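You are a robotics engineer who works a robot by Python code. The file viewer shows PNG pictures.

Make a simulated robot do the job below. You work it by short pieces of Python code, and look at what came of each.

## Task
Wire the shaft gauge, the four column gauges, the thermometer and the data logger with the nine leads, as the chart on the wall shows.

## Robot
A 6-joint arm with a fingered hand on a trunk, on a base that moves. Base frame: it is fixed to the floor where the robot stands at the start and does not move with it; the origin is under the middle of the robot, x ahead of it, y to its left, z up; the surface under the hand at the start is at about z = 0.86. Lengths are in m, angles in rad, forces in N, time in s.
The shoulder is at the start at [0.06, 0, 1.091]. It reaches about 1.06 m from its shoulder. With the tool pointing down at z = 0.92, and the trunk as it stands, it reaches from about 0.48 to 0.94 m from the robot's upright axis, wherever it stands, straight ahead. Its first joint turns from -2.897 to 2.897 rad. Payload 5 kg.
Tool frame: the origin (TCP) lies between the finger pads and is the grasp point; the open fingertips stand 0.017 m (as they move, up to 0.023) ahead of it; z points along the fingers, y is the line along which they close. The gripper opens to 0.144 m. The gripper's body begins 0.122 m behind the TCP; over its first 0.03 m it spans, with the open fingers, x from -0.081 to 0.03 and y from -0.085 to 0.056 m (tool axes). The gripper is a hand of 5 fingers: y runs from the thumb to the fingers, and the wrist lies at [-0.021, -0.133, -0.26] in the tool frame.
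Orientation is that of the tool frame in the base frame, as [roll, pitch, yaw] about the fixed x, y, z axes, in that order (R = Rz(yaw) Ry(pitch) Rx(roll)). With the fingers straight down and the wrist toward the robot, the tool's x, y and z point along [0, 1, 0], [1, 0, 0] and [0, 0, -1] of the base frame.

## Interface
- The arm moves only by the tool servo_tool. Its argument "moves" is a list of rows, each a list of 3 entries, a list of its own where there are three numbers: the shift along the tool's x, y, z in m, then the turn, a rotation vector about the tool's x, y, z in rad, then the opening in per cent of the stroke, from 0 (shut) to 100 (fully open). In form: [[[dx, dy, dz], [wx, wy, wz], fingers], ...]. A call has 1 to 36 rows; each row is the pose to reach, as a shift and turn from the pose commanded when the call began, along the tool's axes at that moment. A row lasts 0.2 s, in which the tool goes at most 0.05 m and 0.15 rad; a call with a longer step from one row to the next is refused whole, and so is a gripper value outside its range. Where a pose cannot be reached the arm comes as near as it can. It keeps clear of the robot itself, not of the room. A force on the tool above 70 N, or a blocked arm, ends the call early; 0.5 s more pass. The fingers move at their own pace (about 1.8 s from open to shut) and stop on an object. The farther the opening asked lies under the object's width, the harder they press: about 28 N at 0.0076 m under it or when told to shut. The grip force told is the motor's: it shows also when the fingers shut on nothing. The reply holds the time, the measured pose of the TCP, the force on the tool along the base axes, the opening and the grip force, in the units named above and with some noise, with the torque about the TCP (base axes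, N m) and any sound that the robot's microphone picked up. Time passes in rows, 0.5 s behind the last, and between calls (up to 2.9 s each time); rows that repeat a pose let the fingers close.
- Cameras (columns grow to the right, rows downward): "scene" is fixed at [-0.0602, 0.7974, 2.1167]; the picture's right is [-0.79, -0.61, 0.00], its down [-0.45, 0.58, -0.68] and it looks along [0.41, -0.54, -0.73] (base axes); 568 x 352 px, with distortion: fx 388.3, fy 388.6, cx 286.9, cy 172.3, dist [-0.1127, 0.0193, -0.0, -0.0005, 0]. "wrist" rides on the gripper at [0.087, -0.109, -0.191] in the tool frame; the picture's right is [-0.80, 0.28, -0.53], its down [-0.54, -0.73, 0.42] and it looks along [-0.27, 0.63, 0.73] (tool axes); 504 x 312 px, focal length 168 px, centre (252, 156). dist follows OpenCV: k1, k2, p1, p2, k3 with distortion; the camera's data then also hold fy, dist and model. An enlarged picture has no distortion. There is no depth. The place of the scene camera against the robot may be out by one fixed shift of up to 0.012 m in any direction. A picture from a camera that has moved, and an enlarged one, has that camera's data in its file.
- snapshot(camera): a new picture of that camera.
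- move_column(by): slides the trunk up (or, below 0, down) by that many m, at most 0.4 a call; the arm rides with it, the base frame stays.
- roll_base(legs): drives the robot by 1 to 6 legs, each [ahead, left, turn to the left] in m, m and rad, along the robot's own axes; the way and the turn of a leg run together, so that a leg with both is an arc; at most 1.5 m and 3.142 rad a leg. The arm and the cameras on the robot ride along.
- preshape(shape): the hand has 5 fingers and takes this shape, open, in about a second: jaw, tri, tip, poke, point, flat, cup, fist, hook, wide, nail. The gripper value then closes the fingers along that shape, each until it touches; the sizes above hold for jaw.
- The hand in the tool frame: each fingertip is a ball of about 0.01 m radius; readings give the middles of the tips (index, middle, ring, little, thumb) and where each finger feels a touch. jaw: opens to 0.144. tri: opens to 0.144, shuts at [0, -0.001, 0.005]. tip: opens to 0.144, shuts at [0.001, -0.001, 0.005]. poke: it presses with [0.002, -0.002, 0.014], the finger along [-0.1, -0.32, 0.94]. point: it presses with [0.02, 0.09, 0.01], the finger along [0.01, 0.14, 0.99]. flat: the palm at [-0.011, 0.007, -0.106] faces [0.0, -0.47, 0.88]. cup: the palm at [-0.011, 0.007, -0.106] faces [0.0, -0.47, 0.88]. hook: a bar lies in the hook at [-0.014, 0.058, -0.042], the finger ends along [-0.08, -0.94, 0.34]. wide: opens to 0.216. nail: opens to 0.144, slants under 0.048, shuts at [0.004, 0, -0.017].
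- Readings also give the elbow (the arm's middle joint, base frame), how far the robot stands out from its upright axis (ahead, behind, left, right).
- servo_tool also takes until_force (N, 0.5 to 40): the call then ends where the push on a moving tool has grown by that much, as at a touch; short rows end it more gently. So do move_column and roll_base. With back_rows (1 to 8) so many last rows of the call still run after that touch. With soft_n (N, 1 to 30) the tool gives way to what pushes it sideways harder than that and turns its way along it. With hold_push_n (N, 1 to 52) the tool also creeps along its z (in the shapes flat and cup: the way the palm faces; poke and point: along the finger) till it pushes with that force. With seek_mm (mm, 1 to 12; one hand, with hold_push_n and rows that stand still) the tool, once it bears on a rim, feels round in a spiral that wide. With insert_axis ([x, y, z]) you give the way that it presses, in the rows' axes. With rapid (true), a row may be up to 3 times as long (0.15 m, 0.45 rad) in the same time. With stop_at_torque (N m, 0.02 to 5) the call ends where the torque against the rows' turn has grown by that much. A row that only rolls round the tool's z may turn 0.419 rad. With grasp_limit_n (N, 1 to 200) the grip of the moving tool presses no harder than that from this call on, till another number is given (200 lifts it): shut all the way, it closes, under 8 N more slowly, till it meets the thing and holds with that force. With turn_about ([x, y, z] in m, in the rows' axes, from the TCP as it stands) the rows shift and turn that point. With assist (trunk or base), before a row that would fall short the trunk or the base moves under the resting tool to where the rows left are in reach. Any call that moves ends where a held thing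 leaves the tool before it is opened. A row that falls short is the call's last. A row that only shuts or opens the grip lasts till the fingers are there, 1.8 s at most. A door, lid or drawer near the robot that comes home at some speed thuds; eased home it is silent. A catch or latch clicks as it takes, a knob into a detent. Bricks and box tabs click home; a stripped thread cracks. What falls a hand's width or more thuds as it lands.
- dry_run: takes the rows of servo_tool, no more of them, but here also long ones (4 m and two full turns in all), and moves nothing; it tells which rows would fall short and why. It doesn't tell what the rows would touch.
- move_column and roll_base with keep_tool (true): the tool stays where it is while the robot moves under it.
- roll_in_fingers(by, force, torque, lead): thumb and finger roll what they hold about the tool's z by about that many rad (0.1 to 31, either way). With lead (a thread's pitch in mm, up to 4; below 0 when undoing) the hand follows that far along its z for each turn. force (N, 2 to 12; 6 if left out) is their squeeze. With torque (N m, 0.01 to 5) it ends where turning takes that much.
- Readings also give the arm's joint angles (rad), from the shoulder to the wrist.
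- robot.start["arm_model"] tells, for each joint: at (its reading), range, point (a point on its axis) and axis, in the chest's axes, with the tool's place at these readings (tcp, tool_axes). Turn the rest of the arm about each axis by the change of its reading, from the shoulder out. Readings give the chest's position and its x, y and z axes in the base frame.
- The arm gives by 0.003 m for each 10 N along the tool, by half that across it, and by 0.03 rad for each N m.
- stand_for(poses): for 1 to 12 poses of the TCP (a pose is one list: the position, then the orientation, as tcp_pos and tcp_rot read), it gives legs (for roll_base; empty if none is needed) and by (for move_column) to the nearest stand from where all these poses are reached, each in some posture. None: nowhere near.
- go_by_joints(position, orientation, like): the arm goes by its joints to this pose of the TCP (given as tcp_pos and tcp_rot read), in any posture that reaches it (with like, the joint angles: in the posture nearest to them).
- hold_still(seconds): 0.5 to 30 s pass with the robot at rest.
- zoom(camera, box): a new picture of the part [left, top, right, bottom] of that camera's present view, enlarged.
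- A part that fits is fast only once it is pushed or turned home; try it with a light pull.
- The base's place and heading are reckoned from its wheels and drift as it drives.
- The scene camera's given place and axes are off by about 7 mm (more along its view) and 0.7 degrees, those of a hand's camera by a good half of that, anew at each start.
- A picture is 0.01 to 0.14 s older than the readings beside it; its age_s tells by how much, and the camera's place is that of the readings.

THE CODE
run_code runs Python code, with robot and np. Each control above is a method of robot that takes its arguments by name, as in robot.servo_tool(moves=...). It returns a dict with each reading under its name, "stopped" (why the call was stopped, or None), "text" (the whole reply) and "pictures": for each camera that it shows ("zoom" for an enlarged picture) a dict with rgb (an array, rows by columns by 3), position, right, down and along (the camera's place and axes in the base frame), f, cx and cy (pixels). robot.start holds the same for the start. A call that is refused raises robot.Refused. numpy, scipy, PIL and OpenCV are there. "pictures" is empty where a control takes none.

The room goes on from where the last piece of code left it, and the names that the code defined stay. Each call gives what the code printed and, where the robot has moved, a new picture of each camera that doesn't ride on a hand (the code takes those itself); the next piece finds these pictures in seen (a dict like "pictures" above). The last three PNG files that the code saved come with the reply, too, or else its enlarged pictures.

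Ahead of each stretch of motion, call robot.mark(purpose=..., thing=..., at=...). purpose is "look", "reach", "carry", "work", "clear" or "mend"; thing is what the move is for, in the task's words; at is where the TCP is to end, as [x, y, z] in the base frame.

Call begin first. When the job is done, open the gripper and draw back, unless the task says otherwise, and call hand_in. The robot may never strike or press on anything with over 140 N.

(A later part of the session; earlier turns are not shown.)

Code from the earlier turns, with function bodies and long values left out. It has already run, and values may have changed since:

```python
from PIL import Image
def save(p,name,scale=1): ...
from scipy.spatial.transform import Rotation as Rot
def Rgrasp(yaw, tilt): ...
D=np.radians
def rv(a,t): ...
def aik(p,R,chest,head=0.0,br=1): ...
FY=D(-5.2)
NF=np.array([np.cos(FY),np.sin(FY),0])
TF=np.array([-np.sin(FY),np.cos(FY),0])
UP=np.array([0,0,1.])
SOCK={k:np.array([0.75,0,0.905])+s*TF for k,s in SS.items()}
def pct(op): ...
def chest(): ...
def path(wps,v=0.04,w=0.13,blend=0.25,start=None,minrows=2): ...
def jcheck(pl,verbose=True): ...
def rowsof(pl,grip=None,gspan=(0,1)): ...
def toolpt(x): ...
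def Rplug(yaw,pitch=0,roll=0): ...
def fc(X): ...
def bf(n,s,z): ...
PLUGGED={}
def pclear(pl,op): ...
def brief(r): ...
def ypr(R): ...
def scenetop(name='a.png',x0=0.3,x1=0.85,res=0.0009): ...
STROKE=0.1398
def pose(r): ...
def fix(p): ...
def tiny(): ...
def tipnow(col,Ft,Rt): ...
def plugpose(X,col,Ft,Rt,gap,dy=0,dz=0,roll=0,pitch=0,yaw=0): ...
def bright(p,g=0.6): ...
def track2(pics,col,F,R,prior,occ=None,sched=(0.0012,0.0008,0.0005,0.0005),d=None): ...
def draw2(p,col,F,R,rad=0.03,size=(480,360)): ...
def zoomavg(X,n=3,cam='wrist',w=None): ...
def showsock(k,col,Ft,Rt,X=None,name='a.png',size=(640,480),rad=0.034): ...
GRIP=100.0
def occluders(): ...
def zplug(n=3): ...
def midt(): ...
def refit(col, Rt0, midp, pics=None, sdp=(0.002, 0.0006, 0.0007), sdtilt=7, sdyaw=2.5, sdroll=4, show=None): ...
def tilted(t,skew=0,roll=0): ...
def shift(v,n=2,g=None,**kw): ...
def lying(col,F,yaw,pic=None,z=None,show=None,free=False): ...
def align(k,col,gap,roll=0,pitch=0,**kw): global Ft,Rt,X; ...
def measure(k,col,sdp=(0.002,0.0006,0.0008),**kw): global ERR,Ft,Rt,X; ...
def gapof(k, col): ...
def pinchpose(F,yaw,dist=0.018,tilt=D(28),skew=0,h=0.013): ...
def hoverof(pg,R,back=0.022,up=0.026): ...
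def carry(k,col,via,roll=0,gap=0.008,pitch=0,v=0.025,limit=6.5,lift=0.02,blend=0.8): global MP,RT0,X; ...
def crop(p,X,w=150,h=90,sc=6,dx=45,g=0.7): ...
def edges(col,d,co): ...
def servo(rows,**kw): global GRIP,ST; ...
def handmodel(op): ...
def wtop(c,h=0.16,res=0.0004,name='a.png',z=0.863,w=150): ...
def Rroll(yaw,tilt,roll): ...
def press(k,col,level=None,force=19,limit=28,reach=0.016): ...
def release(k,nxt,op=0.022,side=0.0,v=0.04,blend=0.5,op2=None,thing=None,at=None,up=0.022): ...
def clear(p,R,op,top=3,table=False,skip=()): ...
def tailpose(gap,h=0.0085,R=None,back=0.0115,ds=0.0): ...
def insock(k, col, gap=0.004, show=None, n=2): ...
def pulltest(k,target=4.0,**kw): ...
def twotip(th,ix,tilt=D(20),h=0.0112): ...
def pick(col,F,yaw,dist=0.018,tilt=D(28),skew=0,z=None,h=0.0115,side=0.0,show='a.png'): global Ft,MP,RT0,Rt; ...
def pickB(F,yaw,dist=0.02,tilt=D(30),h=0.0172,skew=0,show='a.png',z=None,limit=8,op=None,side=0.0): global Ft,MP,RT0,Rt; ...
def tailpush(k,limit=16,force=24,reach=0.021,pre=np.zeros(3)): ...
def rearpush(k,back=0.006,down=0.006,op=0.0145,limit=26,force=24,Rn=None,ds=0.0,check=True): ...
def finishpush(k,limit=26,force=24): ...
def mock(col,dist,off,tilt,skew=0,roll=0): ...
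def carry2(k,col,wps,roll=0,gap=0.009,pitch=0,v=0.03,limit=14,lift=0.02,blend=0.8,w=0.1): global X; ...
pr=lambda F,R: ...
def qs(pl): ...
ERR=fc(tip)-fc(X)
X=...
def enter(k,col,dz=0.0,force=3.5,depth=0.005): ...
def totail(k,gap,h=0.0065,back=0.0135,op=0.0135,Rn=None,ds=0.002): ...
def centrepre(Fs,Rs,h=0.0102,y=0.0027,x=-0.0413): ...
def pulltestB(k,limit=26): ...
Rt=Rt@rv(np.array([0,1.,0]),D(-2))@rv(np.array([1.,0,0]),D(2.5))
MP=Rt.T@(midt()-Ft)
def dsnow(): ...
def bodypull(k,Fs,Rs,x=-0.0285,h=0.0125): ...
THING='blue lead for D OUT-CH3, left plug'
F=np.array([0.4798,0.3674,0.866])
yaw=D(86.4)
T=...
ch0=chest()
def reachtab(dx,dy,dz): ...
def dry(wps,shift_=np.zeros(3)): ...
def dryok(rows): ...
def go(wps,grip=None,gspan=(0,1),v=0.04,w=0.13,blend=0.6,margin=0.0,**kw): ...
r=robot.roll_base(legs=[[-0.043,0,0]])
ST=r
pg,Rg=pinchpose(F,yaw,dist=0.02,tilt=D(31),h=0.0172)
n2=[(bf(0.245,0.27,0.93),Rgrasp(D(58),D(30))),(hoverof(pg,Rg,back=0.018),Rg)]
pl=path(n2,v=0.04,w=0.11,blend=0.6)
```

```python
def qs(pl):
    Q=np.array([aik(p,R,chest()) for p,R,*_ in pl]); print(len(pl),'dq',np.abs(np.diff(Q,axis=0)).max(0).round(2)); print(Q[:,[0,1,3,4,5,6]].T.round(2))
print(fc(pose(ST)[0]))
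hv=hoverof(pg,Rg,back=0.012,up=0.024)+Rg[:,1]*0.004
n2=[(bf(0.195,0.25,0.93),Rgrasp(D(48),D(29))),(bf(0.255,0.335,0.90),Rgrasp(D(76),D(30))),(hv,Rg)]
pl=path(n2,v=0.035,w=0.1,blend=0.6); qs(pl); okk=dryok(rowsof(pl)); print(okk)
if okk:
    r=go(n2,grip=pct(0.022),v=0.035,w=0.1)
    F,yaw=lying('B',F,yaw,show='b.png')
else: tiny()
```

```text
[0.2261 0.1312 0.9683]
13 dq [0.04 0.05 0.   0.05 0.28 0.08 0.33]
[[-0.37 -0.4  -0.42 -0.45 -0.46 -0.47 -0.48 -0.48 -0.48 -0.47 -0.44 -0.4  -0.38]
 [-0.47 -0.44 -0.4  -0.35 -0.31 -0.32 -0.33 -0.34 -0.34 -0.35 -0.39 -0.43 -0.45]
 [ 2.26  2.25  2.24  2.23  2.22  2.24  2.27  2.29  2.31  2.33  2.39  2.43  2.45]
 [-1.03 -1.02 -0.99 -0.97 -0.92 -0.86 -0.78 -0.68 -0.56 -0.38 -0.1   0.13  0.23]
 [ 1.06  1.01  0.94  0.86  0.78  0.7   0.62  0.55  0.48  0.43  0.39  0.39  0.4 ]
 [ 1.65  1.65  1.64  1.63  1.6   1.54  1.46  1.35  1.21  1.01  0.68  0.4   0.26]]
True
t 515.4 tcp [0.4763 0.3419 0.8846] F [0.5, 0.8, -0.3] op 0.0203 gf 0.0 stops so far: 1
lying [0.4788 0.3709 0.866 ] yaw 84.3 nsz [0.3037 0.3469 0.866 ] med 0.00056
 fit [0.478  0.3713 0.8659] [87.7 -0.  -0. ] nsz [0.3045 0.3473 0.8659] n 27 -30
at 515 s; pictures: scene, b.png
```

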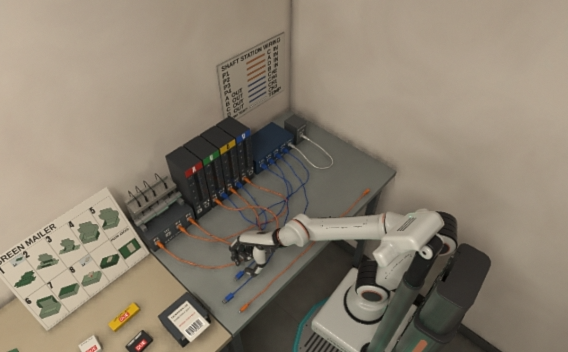

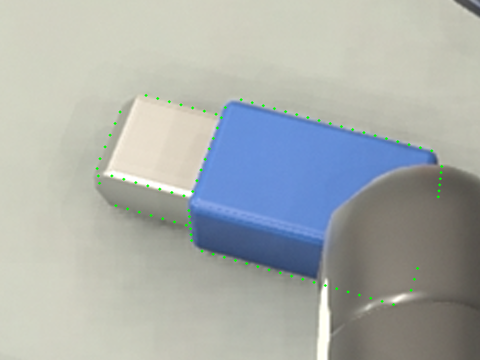

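```python
pickB(F,yaw,tilt=D(31),h=0.0172,dist=0.0205,show='c.png')
assert 0.009<MP[2]<0.0145
MP=np.array([MP[0],0.0028,0.0128]); Rt=Rt@rv(np.array([0,1.,0]),D(-2))@rv(np.array([1.,0,0]),D(2)); Ft=midt()-Rt@MP; RT0=Rt
carry2('DO','B',[((0.262,0.338,0.90),(66,31,0)),((0.18,0.265,0.945),(22,30,0)),((0.135,0.125,0.97),(-12,29,0)),((0.10,0.0,0.935),(-9,29,0))],gap=0.013,v=0.026,lift=0.012,limit=18)
measure('DO','B',sdp=(0.002,0.0007,0.0014),sdyaw=5)
showsock('DO','B',Ft,Rt,X)
S=scenetop('b.png')
```

```text
clear [(0.1726, 'P4', 9), (0.1772, 'P3', 9)]
t 516.9 tcp [0.4788 0.3558 0.8616] F [0.6, -0.1, -0.8] op 0.0203 gf 0.1 stops so far: 1
at [-0.0001 -0.001   0.0003]
t 518.2 tcp [0.4786 0.3555 0.8617] F [-1.0, 0.6, 0.8] op 0.0087 gf 3.6 mean force: [0.01, 0.09, 0.01] touch: [[-0.0012, 0.0069, -0.0081], -, -, -, [-0.0016, -0.0096, -0.0081]] stops so far: 1
[0.0038, 0.0142, -0.0152] [0.0029, -0.0169, -0.0186] ball h 0.0179
ground n20 [-26, -15] pinch [-0.02    0.0019  0.012 ] tilt 31.1 skew -0.1 roll 0.1 ypr [87.5 -0.1  0.4]
at home [(0.0011, 'DI', 17), (0.0085, 'cols', 0), (0.009, 'logger', 4)]
path ((0.0051, 'DI', 17), 26) 27
t 524.7 tcp [ 0.7142 -0.0105  0.9011] F [0.5, -0.4, 0.5] op 0.0067 gf 7.8 touch: [[-0.001, 0.0074, -0.0071], -, -, -, [-0.0006, -0.0096, -0.0058]] stops so far: 1
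refit n20 [-37, -35, -35, -35, -35, -35] pinch [-0.0195  0.0029  0.0138] tilt 26.6 skew 1.4 roll 2.3 ypr [-6.   2.5  0.7]
socket DO seen 0.80 off (n,s) [-2.4 -0.8]
tip-sock [11.1  3.  -0.3]
at 525 s; pictures: scene, c.png, a.png, b.png
```

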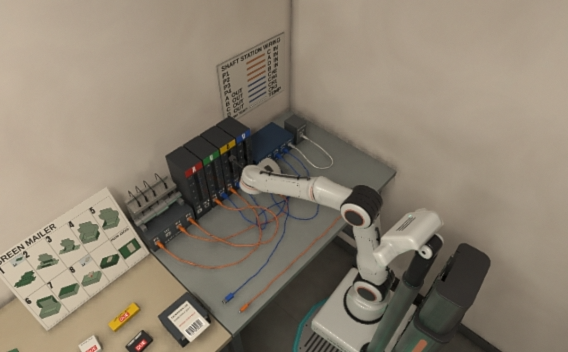

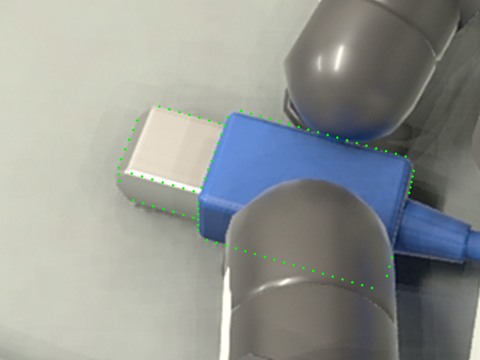

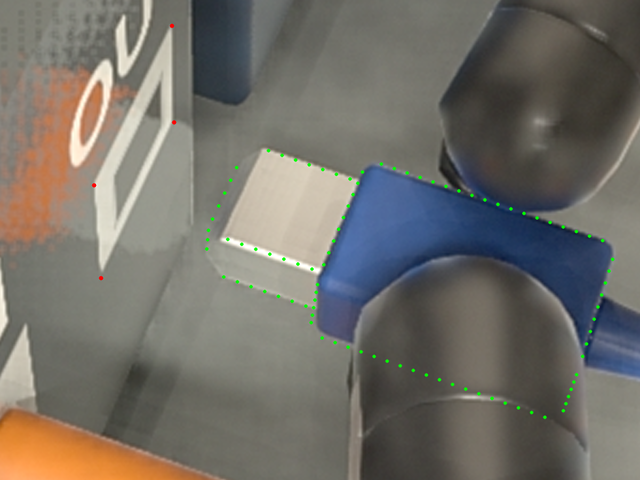

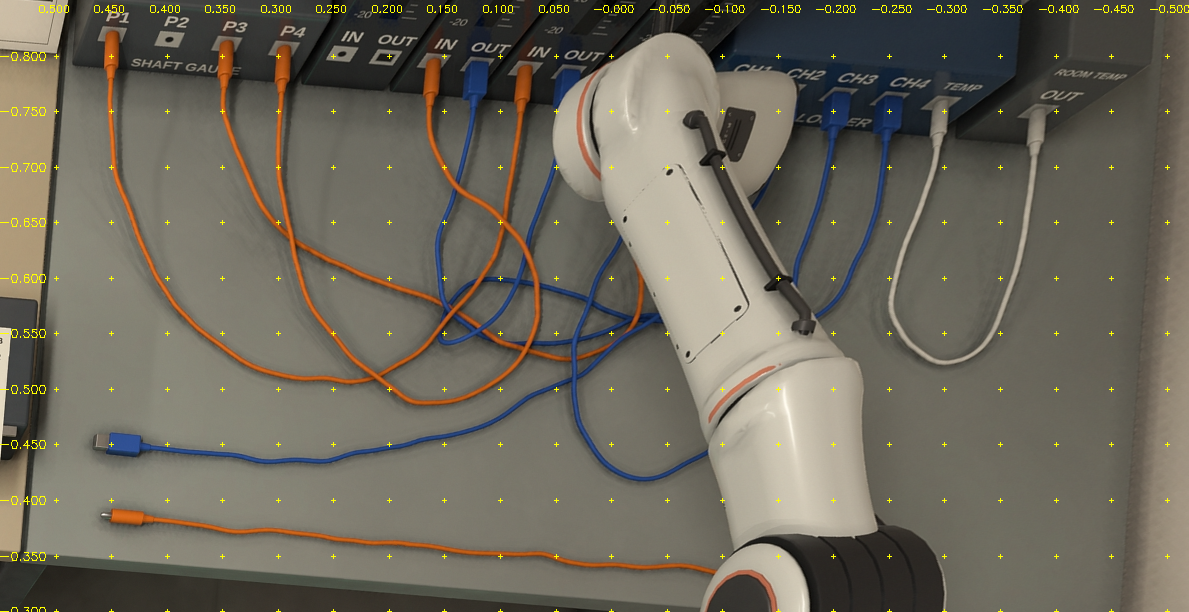

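```python
MP=Rt.T@(midt()-Ft); RT0=Rt
align('DO','B',0.004,roll=D(1.5))
print(clear(pose(ST)[0]+NF*0.012,pose(ST)[1],0.008,3))
assert np.abs(ERR[1:]).max()<0.0018
enter('DO','B',depth=0.012,force=6.5,dz=0.0); measure('DO','B',sdp=(0.003,0.0006,0.001))
showsock('DO','B',Ft,Rt,X)
if ERR[0]<-0.0055:
    totail('DO',0.013+ERR[0]+0.0005,Rn=Rroll(FY,D(28),D(1.5)),ds=dsnow(),h=0.007,op=0.013)
    Fs,Rs=insock('DO','B',gap=0.004,show='b.png')
    pre=centrepre(Fs,Rs); print(pre)
```

```text
t 525.9 tcp [ 0.7206 -0.0151  0.9029] F [-0.1, -0.3, -0.8] op 0.0067 gf 8.4 touch: [[-0.0016, 0.0065, -0.0069], -, -, -, [-0.0004, -0.0092, -0.0066]] stops so far: 1
refit n20 [-39, -39, -39, -39, -39, -39] pinch [-0.0196  0.0029  0.0139] tilt 26.7 skew 1.4 roll 1.7 ypr [-4.6 -0.3  0.8]
socket not seen 0
tip-sock [ 4.2 -0.6 -0.1]
[(0.0036, 'DI', 17), (0.0121, 'logger', 4), (0.0123, 'cols', 1)]
t 528.7 tcp [ 0.733  -0.0163  0.9021] F [-0.3, -1.6, 1.4] op 0.0054 gf 18.3 touch: [[-0.0005, 0.0067, -0.0074], -, -, -, [-0.0017, -0.0089, -0.0056]] stops so far: 1 stopped in row 12: the force on the tool changed by as much as was asked; the commanded pose now lies on the row's line, as far along as the tool got
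depth by hand 0.0082
refit n20 [-32, -32, -32, -31, -24, -20] pinch [-0.018   0.003   0.0143] tilt 26.8 skew 1.5 roll 1.1 ypr [-4.6 -0.3  0.3]
socket not seen 0
tip-sock [-7.5 -1.5 -1.7]
clear open [(0.0024, 'DI', 17), (0.011, 'CH1', 6)] [(0.002, 'DI', 17), (0.0122, 'CH1', 7)] home [(0.0026, 'DI', 17), (0.0126, 'CH1', 7)]
path ((0.002, 'DI', 17), 6)
t 531.1 tcp [ 0.7104 -0.0133  0.897 ] F [0.3, 0.3, -0.3] op 0.0141 gf 0.0 stops so far: 1
in socket: front nsz-sock [ 5.7 -2.3 -1.2] ypr [ 1.  12.8 -0.5] -39 24 | finger mid in plug [-0.0369  0.0061  0.0178]
[-0.0047 -0.003  -0.0076]
at 531 s; pictures: scene, a.png, b.png
```

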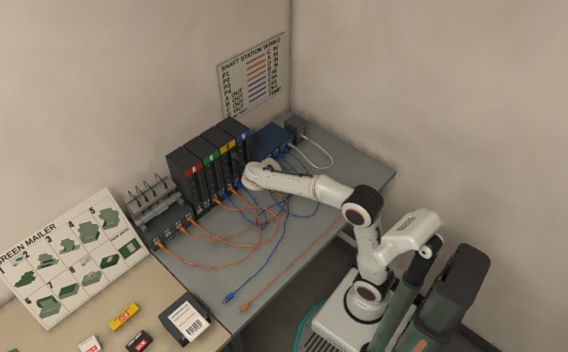

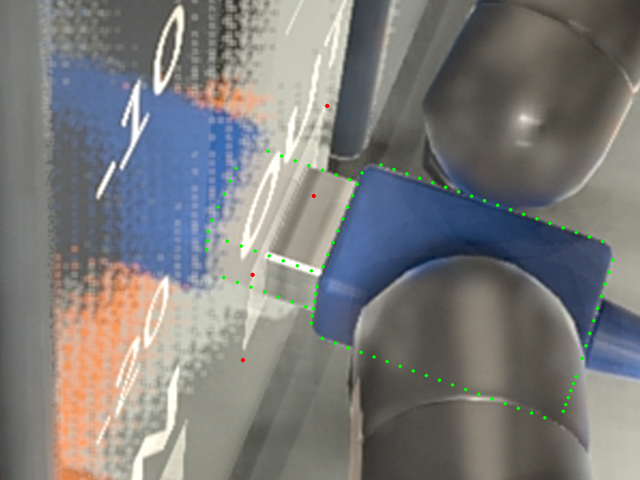

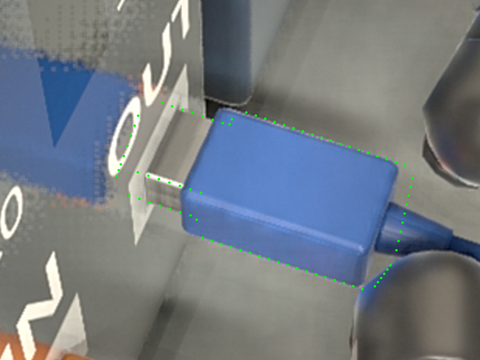

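```python
def insock(k,col,gap=0.004,show=None,n=2):
    X0=SOCK[k]; p=zoomavg(X0-NF*0.018,n); F0=X0-NF*gap-TF*0.002-UP*0.0007; R0=Rplug(FY)
    def pr(F,R):
        c=fc(F+R[:,0]*0.003)-fc(X0); e=Rot.from_matrix(R0.T@R).as_rotvec()
        return np.r_[(c[1]+0.0015)/0.002,(c[2]+0.0003)/0.0005,e[0]/D(2 if col=='B' else 0.3),(e[1]+D(3))/D(3),e[2]/D(3)]
    occ=occluders(); res=[]
    for g in (-0.003,-0.0015,0,0.0015,0.003):
        for pt in (0,4):
            res.append(track2([p],col,F0-NF*g,Rplug(FY,D(pt)),pr,occ,sched=(0.0015,0.001,0.0007,0.0005)))
    res=sorted(res,key=lambda r:r[2]); F,R,sc,nn,C=res[0]
    print('in socket: front nsz-sock',((fc(F)-fc(X0))*1000).round(1),'ypr',ypr(R),[round(r[2]) for r in res[:4]],nn,'| finger mid in plug',(R.T@(toolpt(midt())-F)).round(4))
    if show: Image.fromarray(draw2(p,col,F,R,rad=0.035)).save(show)
    return F,R
Fs,Rs=insock('DO','B',gap=0.003,show='b.png')
pre=centrepre(Fs,Rs); print(pre)
```

```text
in socket: front nsz-sock [ 3.2 -2.4 -1.3] ypr [-3.6  4.5 -0.3] [-44, -44, -42, -41] 27 | finger mid in plug [-0.0419  0.003   0.0125]
[ 0.0006 -0.0004 -0.0023]
at 531 s; pictures: b.png
```

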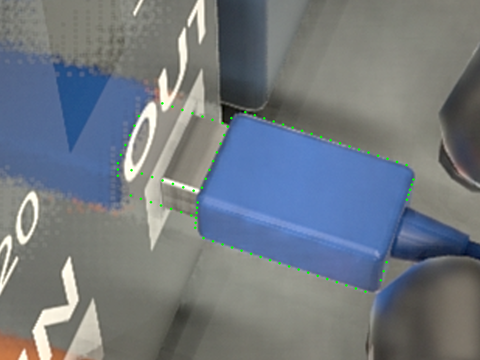

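```python
def tailpush(k,limit=16,force=24,reach=0.021,pre=np.zeros(3),Rn=None):
    P,R=pose(ST); Rn=R if Rn is None else Rn; m=midt(); tgt=P+R@m+pre-Rn@m
    print('clear',clear(tgt,Rn,0.006,2),clear(tgt+NF*0.009,Rn,0.006,2))
    d=[float(x) for x in R.T@(tgt-P)]; w=[float(x) for x in Rot.from_matrix(R.T@Rn).as_rotvec()]
    r=servo([[d,w,GRIP],[d,w,GRIP],[d,w,0.0]],grasp_limit_n=limit); P,R=pose(ST)
    assert np.linalg.norm(r['force'])<6,r['force']
    r=go([(P+NF*reach,R)],v=0.003,until_force=force,margin=-0.03); print(r['torque'],'adv %.4f'%((pose(ST)[0]-P)@NF)); return 'snap' in r['text']
pre=centrepre(Fs,Rs,h=0.0095,x=-0.0375,y=0.003)
ok=tailpush('DO',pre=pre,limit=14,reach=0.021,Rn=Rroll(FY,D(28),D(3.5)))
print('snap',ok)
Fs,Rs=insock('DO','B',gap=-0.002,show='a.png')
mp=Rs.T@(toolpt(midt())-Fs)
if ok and mp[0]>-0.0365:
    pulltestB('DO'); p=zoomavg(X-NF*0.015,2); save(bright(p,0.8),'b.png',2)
```

```text
clear [(0.0016, 'DI', 17), (0.0102, 'CH1', 8)] [(-0.0, 'DI', 17), (0.0072, 'CH1', 7)]
t 533.0 tcp [ 0.715  -0.0128  0.894 ] F [-1.0, 0.1, -0.7] op 0.0079 gf 6.3 mean force: [-0.75, 0.01, 0.11] touch: [[0.0059, 0.0068, -0.0077], -, -, -, [0.0063, -0.009, -0.0077]] stops so far: 1
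t 535.3 tcp [ 0.7278 -0.0145  0.8946] F [-21.8, -1.0, 1.5] op 0.0094 gf 14.3 touch: [[0.0007, 0.0072, -0.0092], -, -, -, [0.0015, -0.0097, -0.0122]] heard: snap stops so far: 1
[0.03, -0.24, 0.05] adv 0.0129
snap True
in socket: front nsz-sock [-2.7 -1.3 -0.5] ypr [-4.4  4.1 -3.2] [-29, -28, -28, -24] 20 | finger mid in plug [-0.0337  0.0007  0.0083]
t 536.9 tcp [ 0.7212 -0.0144  0.8938] F [-6.0, -3.0, 0.2] op 0.0070 gf 26.1 touch: [[0.012, 0.0072, -0.0082], -, -, -, [0.0075, -0.0096, -0.0089]] stops so far: 1
pull -5.7 N, tool back 0.0066
at 537 s; pictures: scene, a.png, b.png
```

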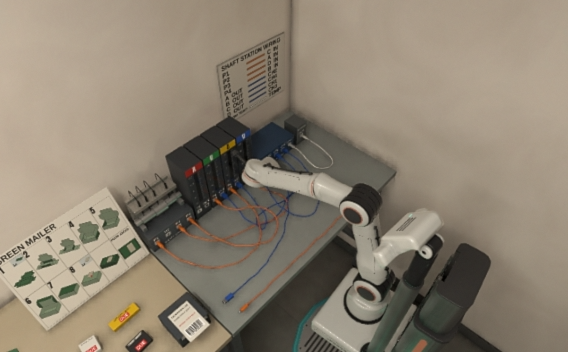

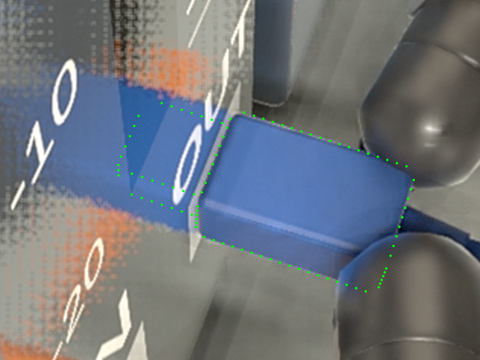

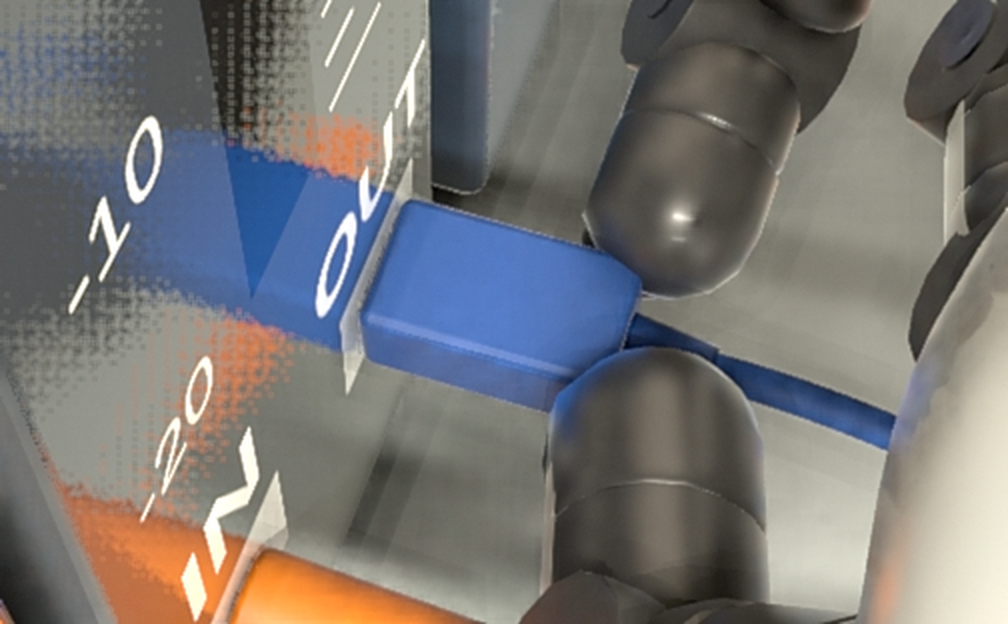

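```python
print(ST['fingertips'][0],ST['fingertips'][4])
r=shift(-NF*0.0065+TF*-0.0007,5,grasp_limit_n=16); print(np.array(ST['force'])@NF,r['fingertips'][0],r['fingertips'][4])
Fs,Rs=insock('DO','B',gap=-0.002,show='a.png')
Fo,yo=lying('O',np.array([0.318,-0.284,0.866]),D(-95),pic=zoomavg(np.array([0.32,-0.27,0.866]),2,'scene'),show='b.png')
```

```text
[0.0081, 0.0132, -0.0146] [0.0044, -0.0158, -0.0185]
t 538.5 tcp [ 0.7167 -0.0122  0.8941] F [1.2, 0.0, -0.1] op 0.0065 gf 6.9 touch: [[0.0092, 0.0087, -0.0045], -, -, -, [0.0104, -0.0075, -0.0066]] stops so far: 1
1.1958787750330533 [0.0033, 0.0134, -0.0149] [0.0044, -0.0158, -0.0185]
in socket: front nsz-sock [-1.5 -1.1 -0.7] ypr [-5.3  2.4 -2. ] [-40, -40, -39, -38] 23 | finger mid in plug [-0.0406  0.0025  0.0078]
lying [ 0.318 -0.284  0.866] yaw -95.0 nsz [ 0.4097 -0.319   0.866 ] med nan
 fit [ 0.318 -0.284  0.866] [-95.   0.  -0.] nsz [ 0.4097 -0.319   0.866 ] n 1 0
at 539 s; pictures: scene, a.png, b.png
```

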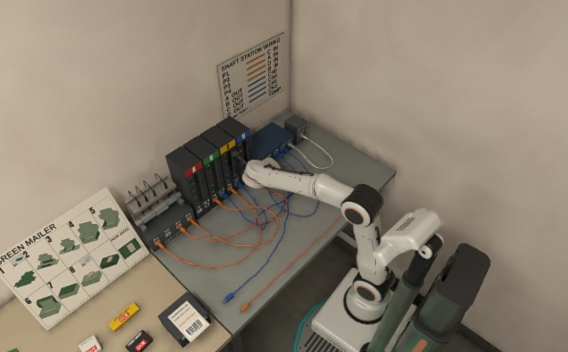

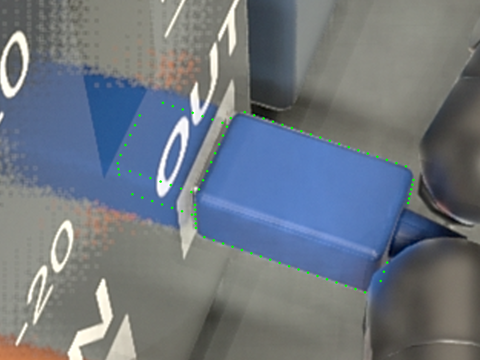

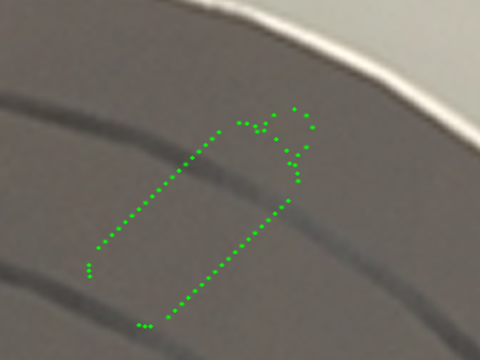

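```python
PLUGGED['DO']='B'
F=np.array([0.318,-0.284,0.866]); yaw=D(-96)
pg,Rg=pinchpose(F,yaw,dist=0.018,tilt=D(32),h=0.0115)
r=release('DO',[(bf(0.105,-0.035,0.95),Rgrasp(FY-D(8),D(28)))],op=0.0135,up=0.02)
THING='fourth orange lead, right plug'
robot.mark(purpose='reach',thing=THING,at=list(pg))
r=go([(bf(0.28,-0.19,0.945),Rgrasp(D(-65),D(31))),(hoverof(pg,Rg),Rg)],grip=pct(0.021),margin=0.005)
F,yaw=lying('O',F,yaw,show='b.png')
p=robot.snapshot(camera='wrist')['pictures']['wrist']; save(bright(p,0.8),'a.png',2)
```

```text
t 541.3 tcp [ 0.6443 -0.0271  0.9496] F [0.2, 0.5, -0.1] op 0.0132 gf 0.0 stops so far: 1
t 544.4 tcp [ 0.3247 -0.2517  0.8818] F [0.0, -0.2, 0.2] op 0.0214 gf 0.1 stops so far: 1
lying [ 0.3167 -0.2814  0.866 ] yaw -95.4 nsz [ 0.4112 -0.3166  0.866 ] med 0.00013
 fit [ 0.3167 -0.2814  0.8661] [-95.2   0.    0. ] nsz [ 0.4112 -0.3165  0.8661] n 17 -38
at 544 s; pictures: scene, b.png, a.png
```

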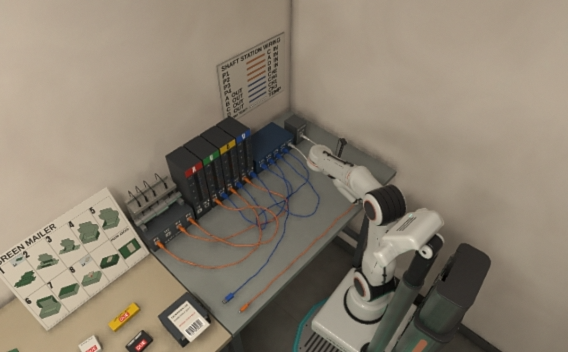

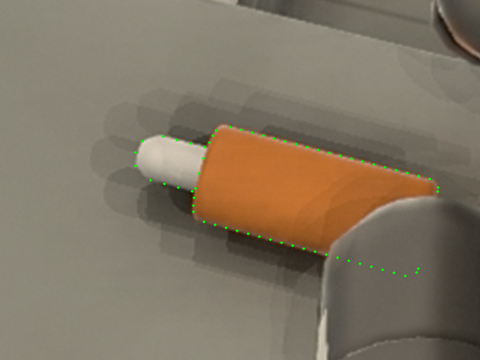

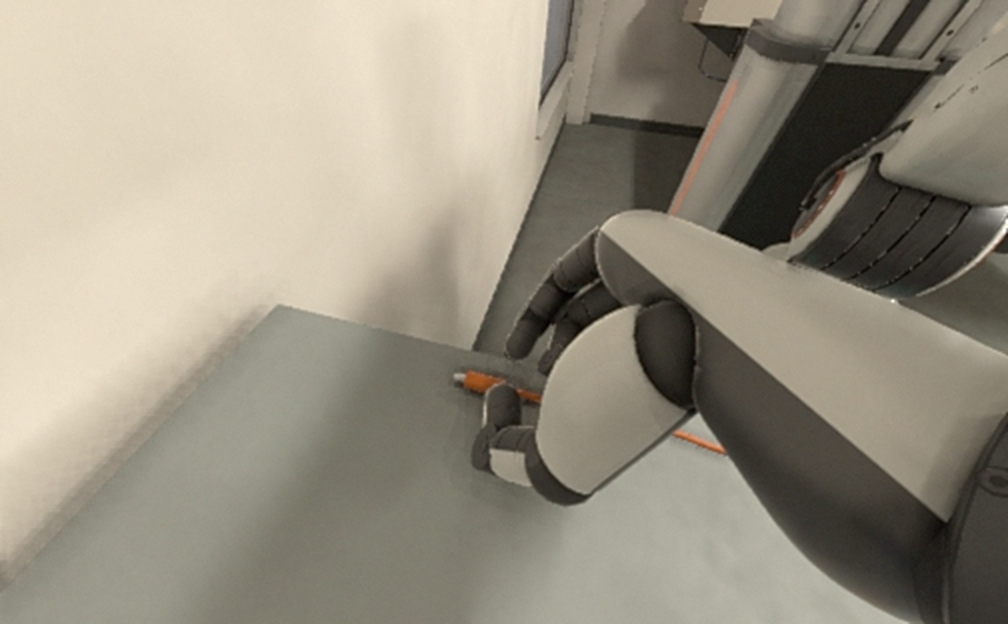

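```python
pick('O',F,yaw,dist=0.018,tilt=D(33),show='c.png')
assert 0.003<MP[2]<0.009 and -0.021<MP[0]<-0.014
ROLL=D(7)
MP=MP+[0.0005,0.0006,0.003]; Rt=Rt@rv(np.array([0,1.,0]),D(-4)); Ft=midt()-Rt@MP; RT0=Rt
carry2('AI','O',[((0.345,-0.278,0.905),(-75,32,0)),((0.215,-0.20,0.95),(-38,30,0)),((0.14,-0.045,0.98),(2,29,0)),((0.12,0.13,0.97),(14,29,2)),((0.09,0.25,0.935),(1,29,6))],roll=ROLL,gap=0.011,v=0.031)
measure('AI','O',sdp=(0.002,0.0006,0.0012),sdyaw=5)
showsock('AI','O',Ft,Rt,X)
S=scenetop('b.png')
```

```text
clear [(0.1808, 'wall', 0), (0.2045, 'CH2', 63)]
t 545.7 tcp [ 0.3172 -0.2696  0.8615] F [-0.5, -0.4, -0.2] op 0.0214 gf 0.0 stops so far: 1
t 547.4 tcp [ 0.3165 -0.2699  0.8559] F [-1.0, -0.4, 3.8] op 0.0209 gf 0.1 touch: [[-0.0029, 0.0139, -0.007], -, -, -, [-0.0038, -0.0249, -0.0064]] stops so far: 1 stopped in row 5: the force on the tool changed by as much as was asked; the commanded pose now lies on the row's line, as far along as the tool got
 z 0.8559230587552292 0.8557764173534718
t 548.5 tcp [ 0.3165 -0.2703  0.8557] F [-0.8, -0.8, 1.3] op 0.0056 gf 3.7 mean force: [0.48, 0.33, 2.97] touch: [[0.0022, 0.0054, -0.0114], -, -, -, [0.0003, -0.0115, -0.0118]] stops so far: 1
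 z 0.8556779834382668 [0.0053, 0.0121, -0.0145] [0.0022, -0.0165, -0.0185]
ground n11 [-21, -12] pinch [-0.0165  0.0022  0.0055] tilt 32.8 skew -1.4 roll -0.2 ypr [-94.   0.  -0.]
at home [(0.0052, 'cols', 0), (0.007, 'shaft', 16), (0.0089, 'P4', 18)]
path ((0.0112, 'P4', 18), 30) 31
t 555.3 tcp [0.7426 0.2655 0.8919] F [-0.3, -1.1, 0.2] op 0.0032 gf 6.1 touch: [[0.0041, 0.0039, -0.0114], -, -, -, [0.0028, -0.0061, -0.0093]] stops so far: 1
refit n11 [-23, -23, -22, -21] pinch [-0.0162  0.0029  0.0083] tilt 24.7 skew -3.5 roll 0.1 ypr [-3.3  4.3  6.6]
socket AI seen 0.89 off (n,s) [-1.1 -1.6]
tip-sock [11.1  3.4 -3.2]
at 555 s; pictures: scene, c.png, a.png, b.png
```

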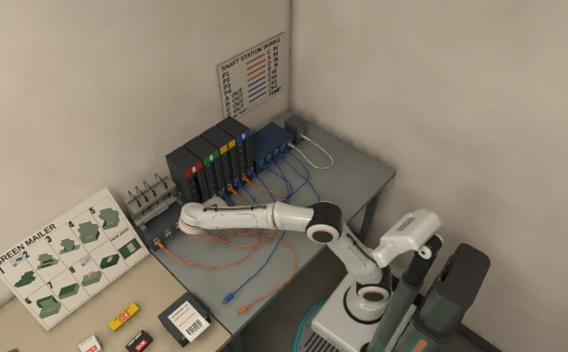

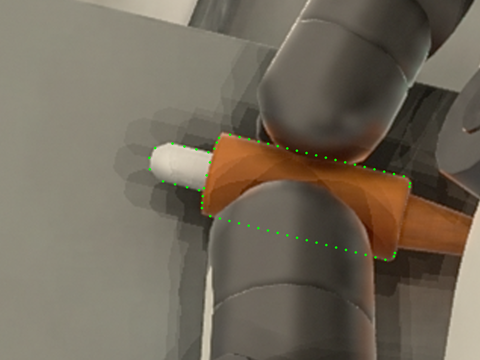

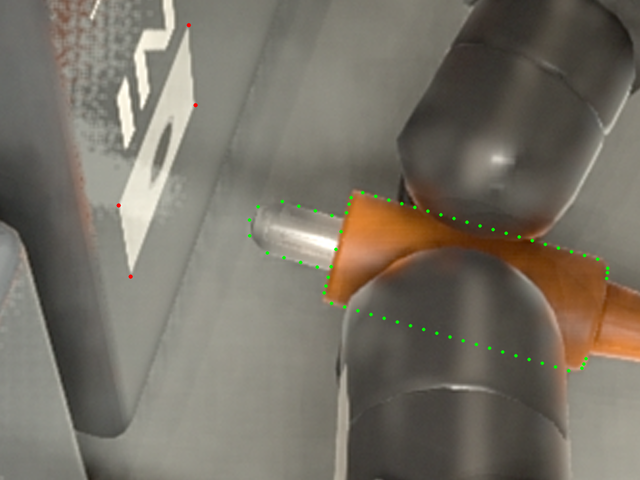

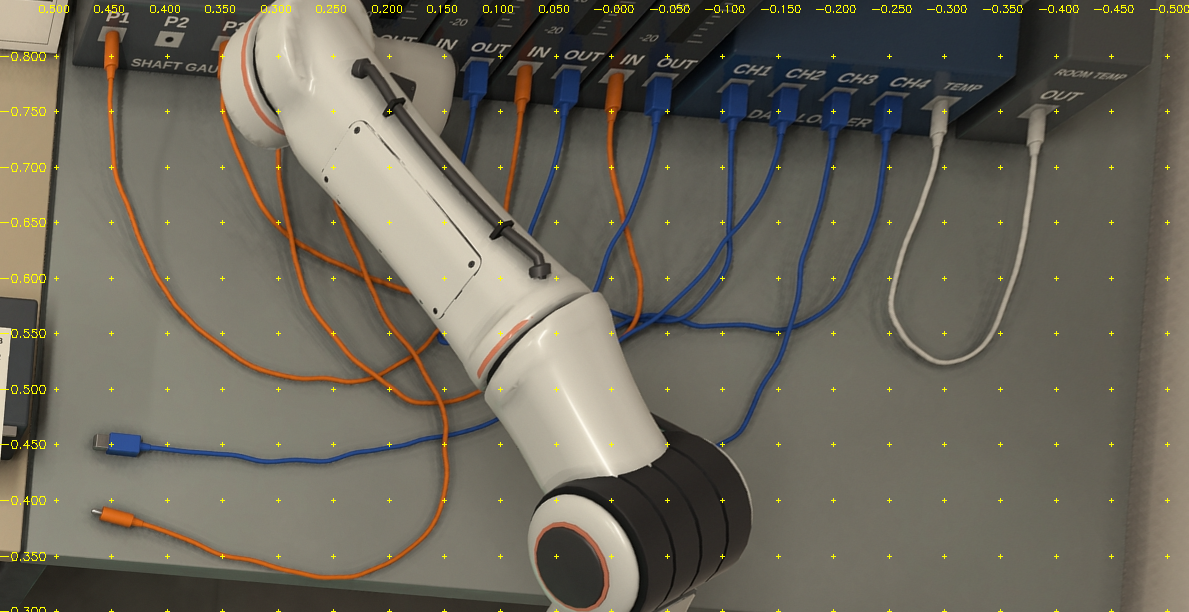

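```python
RT0=Rt; MP=Rt.T@(midt()-Ft)
align('AI','O',0.004,roll=ROLL)
print(clear(pose(ST)[0]+NF*0.014,pose(ST)[1],0.003,4))
if np.abs(ERR[1:]).max()<0.0018:
    ERR=ERR+[0,0.0003,0]
    enter('AI','O',dz=-0.001,force=4.5); measure('AI','O')
showsock('AI','O',Ft,Rt,X)
```

```text
t 556.8 tcp [0.7481 0.2629 0.8981] F [0.5, -0.1, -0.3] op 0.0028 gf 6.1 touch: [[0.0036, 0.0042, -0.0101], -, -, -, [0.0023, -0.0072, -0.0076]] stops so far: 1
refit n9 [-18, -18, -13, -12] pinch [-0.0162  0.0026  0.0089] tilt 22.3 skew -2.5 roll 0.3 ypr [-5.9  2.2  7. ]
socket not seen 0.3551546633243561
tip-sock [4.1 0.2 2.1]
[(0.0055, 'cols', 15), (0.0061, 'shaft', 17), (0.0099, 'P4', 18), (0.0152, 'BI', 9)]
at 557 s; pictures: scene, a.png
```

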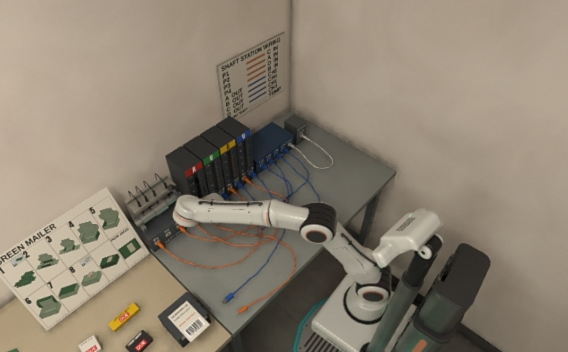

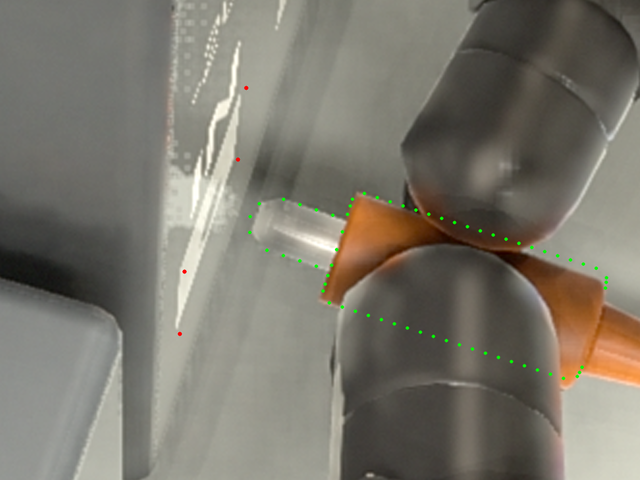

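```python
pics=[zplug(4)]; out=[]
for dy in (-4,0,4):
  for dt in (-4,0):
    R0_=RT0@rv(np.array([0,0,1.]),D(dy))@rv(np.array([0,1.,0]),D(dt))
    a,b=refit('O',R0_,MP,pics=pics,sdp=(0.002,0.0005,0.001),sdyaw=4)
Ft,Rt=refit('O',RT0@rv(np.array([0,0,1.]),D(-3)),MP,pics=pics,sdp=(0.002,0.0005,0.001),sdyaw=5,show='b.png')
tip,_=tipnow('O',Ft,Rt); ERR=fc(tip)-fc(X); print(ERR*1000)
showsock('AI','O',Ft,Rt,X)
```

```text
refit n9 [-18, -15, -11, -10] pinch [-0.0162  0.0026  0.0093] tilt 22.8 skew -1.7 roll 0.1 ypr [-6.6  1.6  6.8]
refit n9 [-18, -17, -15, -9] pinch [-0.0163  0.0027  0.0093] tilt 23.4 skew -1.5 roll 0.1 ypr [-6.8  1.   6.9]
refit n9 [-19, -17, -15, -14] pinch [-0.0161  0.0027  0.0092] tilt 22.1 skew -2.3 roll 0.3 ypr [-6.1  2.3  7. ]
refit n9 [-18, -14, -14, -14] pinch [-0.0162  0.0027  0.0092] tilt 22.4 skew -2.2 roll 0.2 ypr [-6.2  2.1  7. ]
refit n10 [-17, -13, -13, -12] pinch [-0.0162  0.0028  0.009 ] tilt 22.4 skew -3.1 roll 0.5 ypr [-5.3  2.1  7.2]
refit n10 [-17, -12, -12, -10] pinch [-0.0162  0.0028  0.009 ] tilt 22.8 skew -2.8 roll 0.3 ypr [-5.5  1.7  7. ]
refit n9 [-18, -17, -16, -9] pinch [-0.0162  0.0027  0.0093] tilt 22.9 skew -1.9 roll 0.2 ypr [-6.5  1.5  6.9]
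[ 4.1848 -0.1607  1.4309]
at 557 s; pictures: b.png, a.png
```

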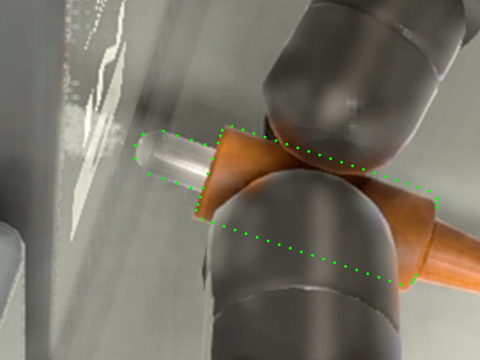

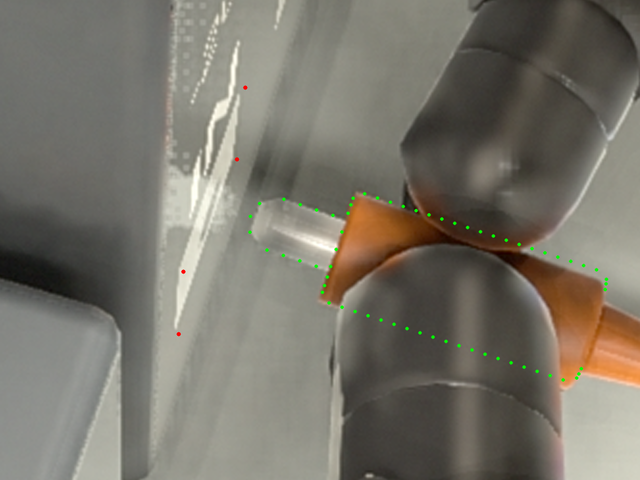

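```python
RT0=Rt; MP=Rt.T@(midt()-Ft)
ERR=ERR+[0,0.0005,0]
enter('AI','O',dz=-0.0012,force=4.5); measure('AI','O',sdyaw=4)
showsock('AI','O',Ft,Rt,X)
```

```text
t 559.0 tcp [0.7569 0.2628 0.8946] F [-4.1, -0.3, 0.2] op 0.0025 gf 13.9 touch: [[0.0006, 0.0038, -0.0091], -, -, -, [0.0025, -0.0071, -0.0076]] stops so far: 1
depth by hand 0.0046
refit n12 [-18, -18, -18, -10] pinch [-0.0148  0.0024  0.0101] tilt 22.1 skew -0.2 roll 0.2 ypr [-8.1  2.2  7.1]
socket not seen 0
tip-sock [-3.2  0.2 -2.6]
at 559 s; pictures: scene, a.png
```

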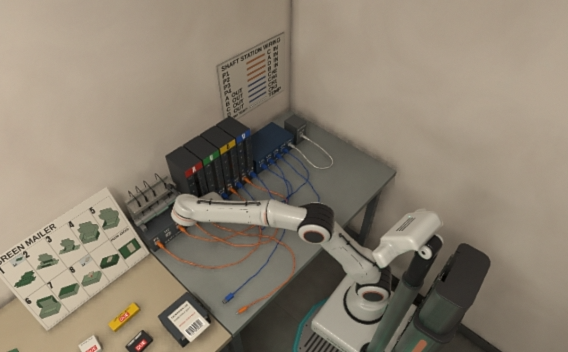

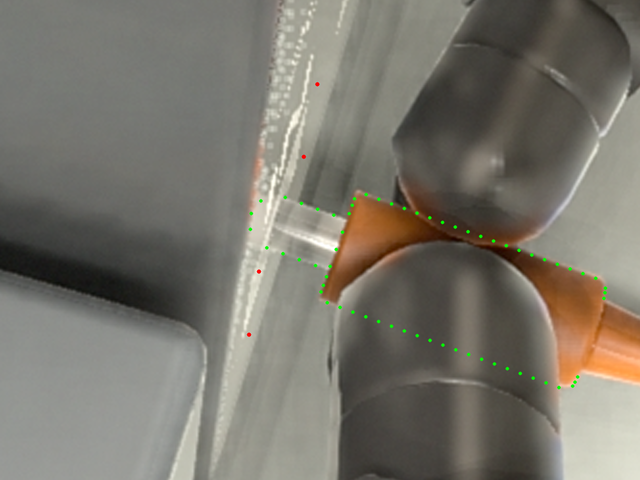

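```python
ok=press('AI','O',UP*0.0007-TF*0.001,force=18,reach=0.0145)
print('snap',ok)
if ok: pulltest('AI')
p=zoomavg(X-NF*0.012,2); save(bright(p,0.8),'b.png',2)
Fl,yl=lying('O',np.array([0.39,0.456,0.866]),D(72),pic=zoomavg(np.array([0.386,0.445,0.866]),2,'scene'),show='c.png')
S=scenetop('a.png',x0=0.28)
```

```text
t 560.0 tcp [0.757  0.2622 0.8952] F [-5.7, 1.7, -0.4] op 0.0011 gf 28.1 touch: [[0.0001, 0.0047, -0.0083], -, -, -, [0.0015, -0.0064, -0.0071]] stops so far: 1
t 562.4 tcp [0.7652 0.2607 0.8961] F [-22.2, 0.3, -1.1] op 0.0012 gf 27.9 touch: [[0.0052, 0.0042, -0.0065], -, -, -, [0.003, -0.0072, -0.0077]] heard: snap stops so far: 1
torque [0.04, -0.14, -0.08] adv 0.0083
snap True
t 563.4 tcp [0.7632 0.2607 0.895 ] F [9.0, 1.4, -0.9] op 0.0002 gf 27.6 touch: [[0.0052, 0.0033, -0.0084], -, -, -, [0.0048, -0.0083, -0.0077]] stops so far: 1
pull 8.9 N, tool back 0.0020
lying [0.3884 0.4588 0.866 ] yaw 73.4 nsz [0.401 0.427 0.866] med 0.00017
 fit [0.3886 0.4593 0.866 ] [73.4 -0.  -0. ] nsz [0.4008 0.4275 0.866 ] n 20 -19
at 563 s; pictures: scene, b.png, c.png, a.png
```

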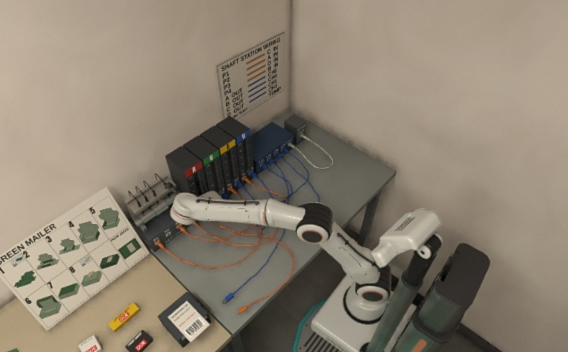

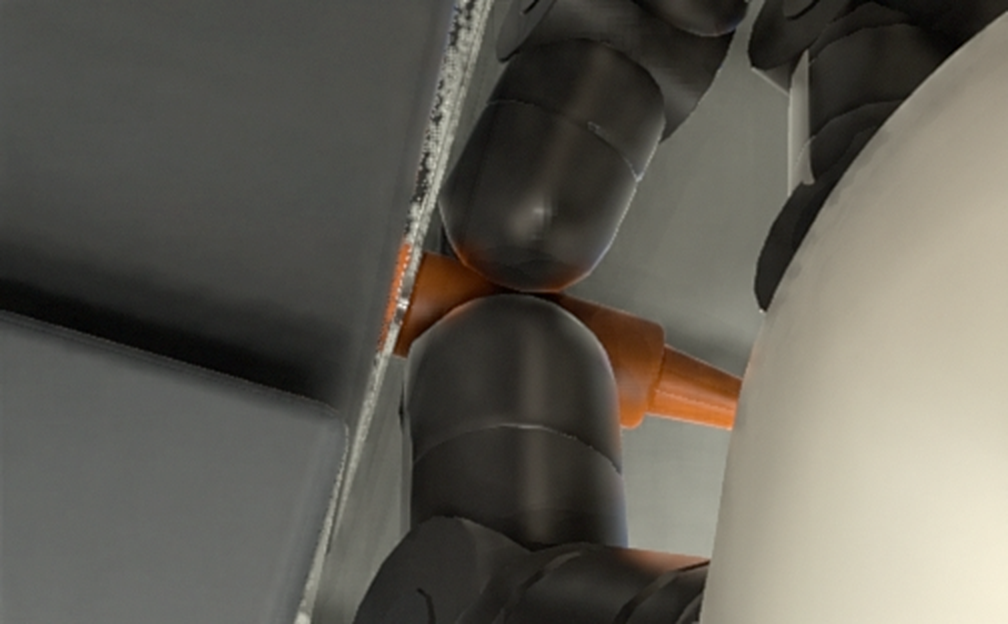

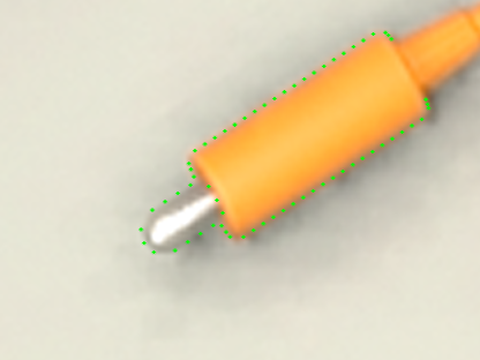

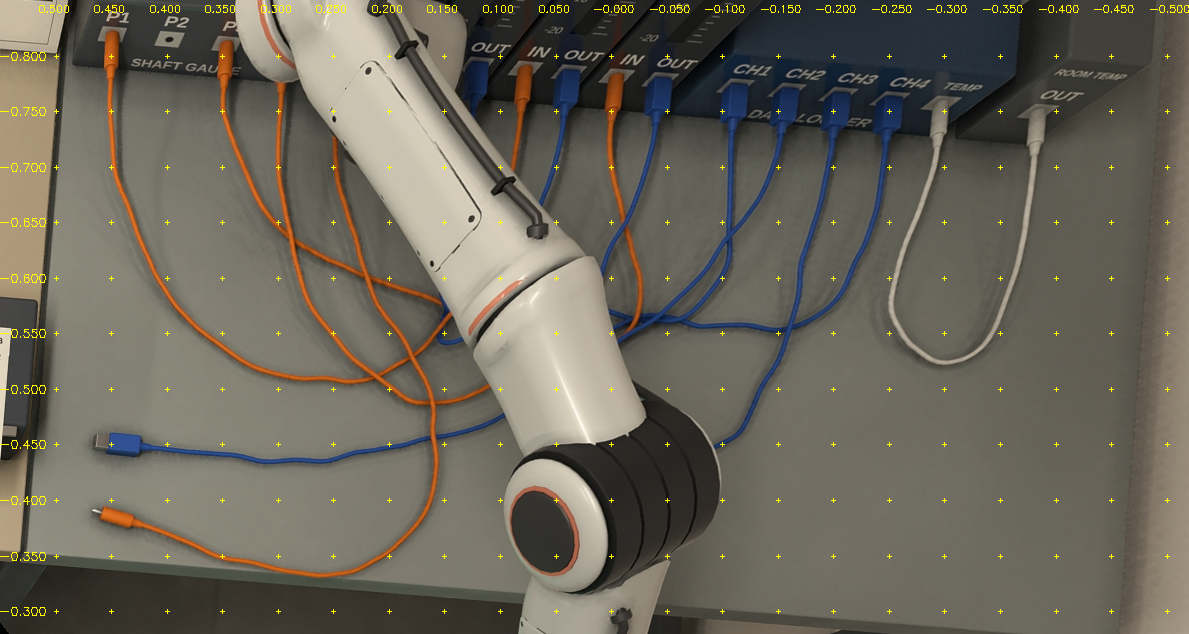

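```python
PLUGGED['AI']='O'
F,yaw=lying('B',np.array([0.451,0.453,0.866]),D(84),pic=zoomavg(np.array([0.45,0.44,0.866]),2,'scene'))
pg,Rg=pinchpose(F,yaw,dist=0.0205,tilt=D(31),h=0.0172); print(aik(pg,Rg,chest()))
p_,R_=pinchpose(Fl,yl,dist=0.018,tilt=D(32),h=0.0105); print(aik(p_,R_,chest()))
r=release('AI',[(bf(0.09,0.285,0.955),Rgrasp(FY+D(10),D(26)))],op=0.016)
THING='blue lead for A OUT-CH2, left plug'
robot.mark(purpose='reach',thing=THING,at=list(pg))
r=go([(bf(0.24,0.39,0.93),Rgrasp(D(55),D(30))),(hoverof(pg,Rg,back=0.018),Rg)],grip=pct(0.022),margin=0.005,w=0.11)
F,yaw=lying('B',F,yaw,show='b.png')
pickB(F,yaw,tilt=D(31),h=0.0174,dist=0.0212,show='c.png')
```

```text
lying [0.452  0.4524 0.866 ] yaw 82.6 nsz [0.3371 0.4259 0.866 ] med 0.00050
 fit [0.4514 0.4519 0.866 ] [82.8  0.  -0. ] nsz [0.3377 0.4254 0.866 ] n 24 -14
[-0.7637 -0.3324  0.      2.4239 -0.797   0.3804  1.564 ]
[-1.0747 -0.403   0.      2.502  -1.2022  0.7367  2.0881]
t 566.0 tcp [0.6819 0.2916 0.9571] F [-0.4, 0.2, 0.2] op 0.0168 gf 0.0 stops so far: 1
t 569.6 tcp [0.4414 0.4184 0.8887] F [-0.5, -0.9, -0.8] op 0.0208 gf 0.0 stops so far: 1
lying [0.4507 0.4554 0.866 ] yaw 84.1 nsz [0.3387 0.4288 0.866 ] med 0.00088
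 fit [0.4504 0.4557 0.8658] [83.5  0.  -0. ] nsz [0.339  0.4291 0.8658] n 26 -37
clear [(0.2114, 'P3', 9), (0.2187, 'P1', 9)]
t 571.8 tcp [0.4512 0.4406 0.8609] F [0.3, -0.3, 0.5] op 0.0208 gf 0.0 stops so far: 1
at [ 0.0011  0.0002 -0.0006]
t 573.1 tcp [0.4518 0.4408 0.8608] F [-0.8, -0.1, 1.4] op 0.0094 gf 3.9 mean force: [-0.12, 0.08, 0.65] touch: [[-0.0011, 0.0064, -0.0088], -, -, -, [-0.0018, -0.0106, -0.0088]] stops so far: 1
[0.0036, 0.0131, -0.0163] [0.0032, -0.0183, -0.0187] ball h 0.0176
ground n14 [-24, -24] pinch [-0.02    0.0021  0.0115] tilt 31.2 skew -3.2 roll -0.1 ypr [86.6 -0.2  0.1]
at 573 s; pictures: scene, b.png, c.png
```

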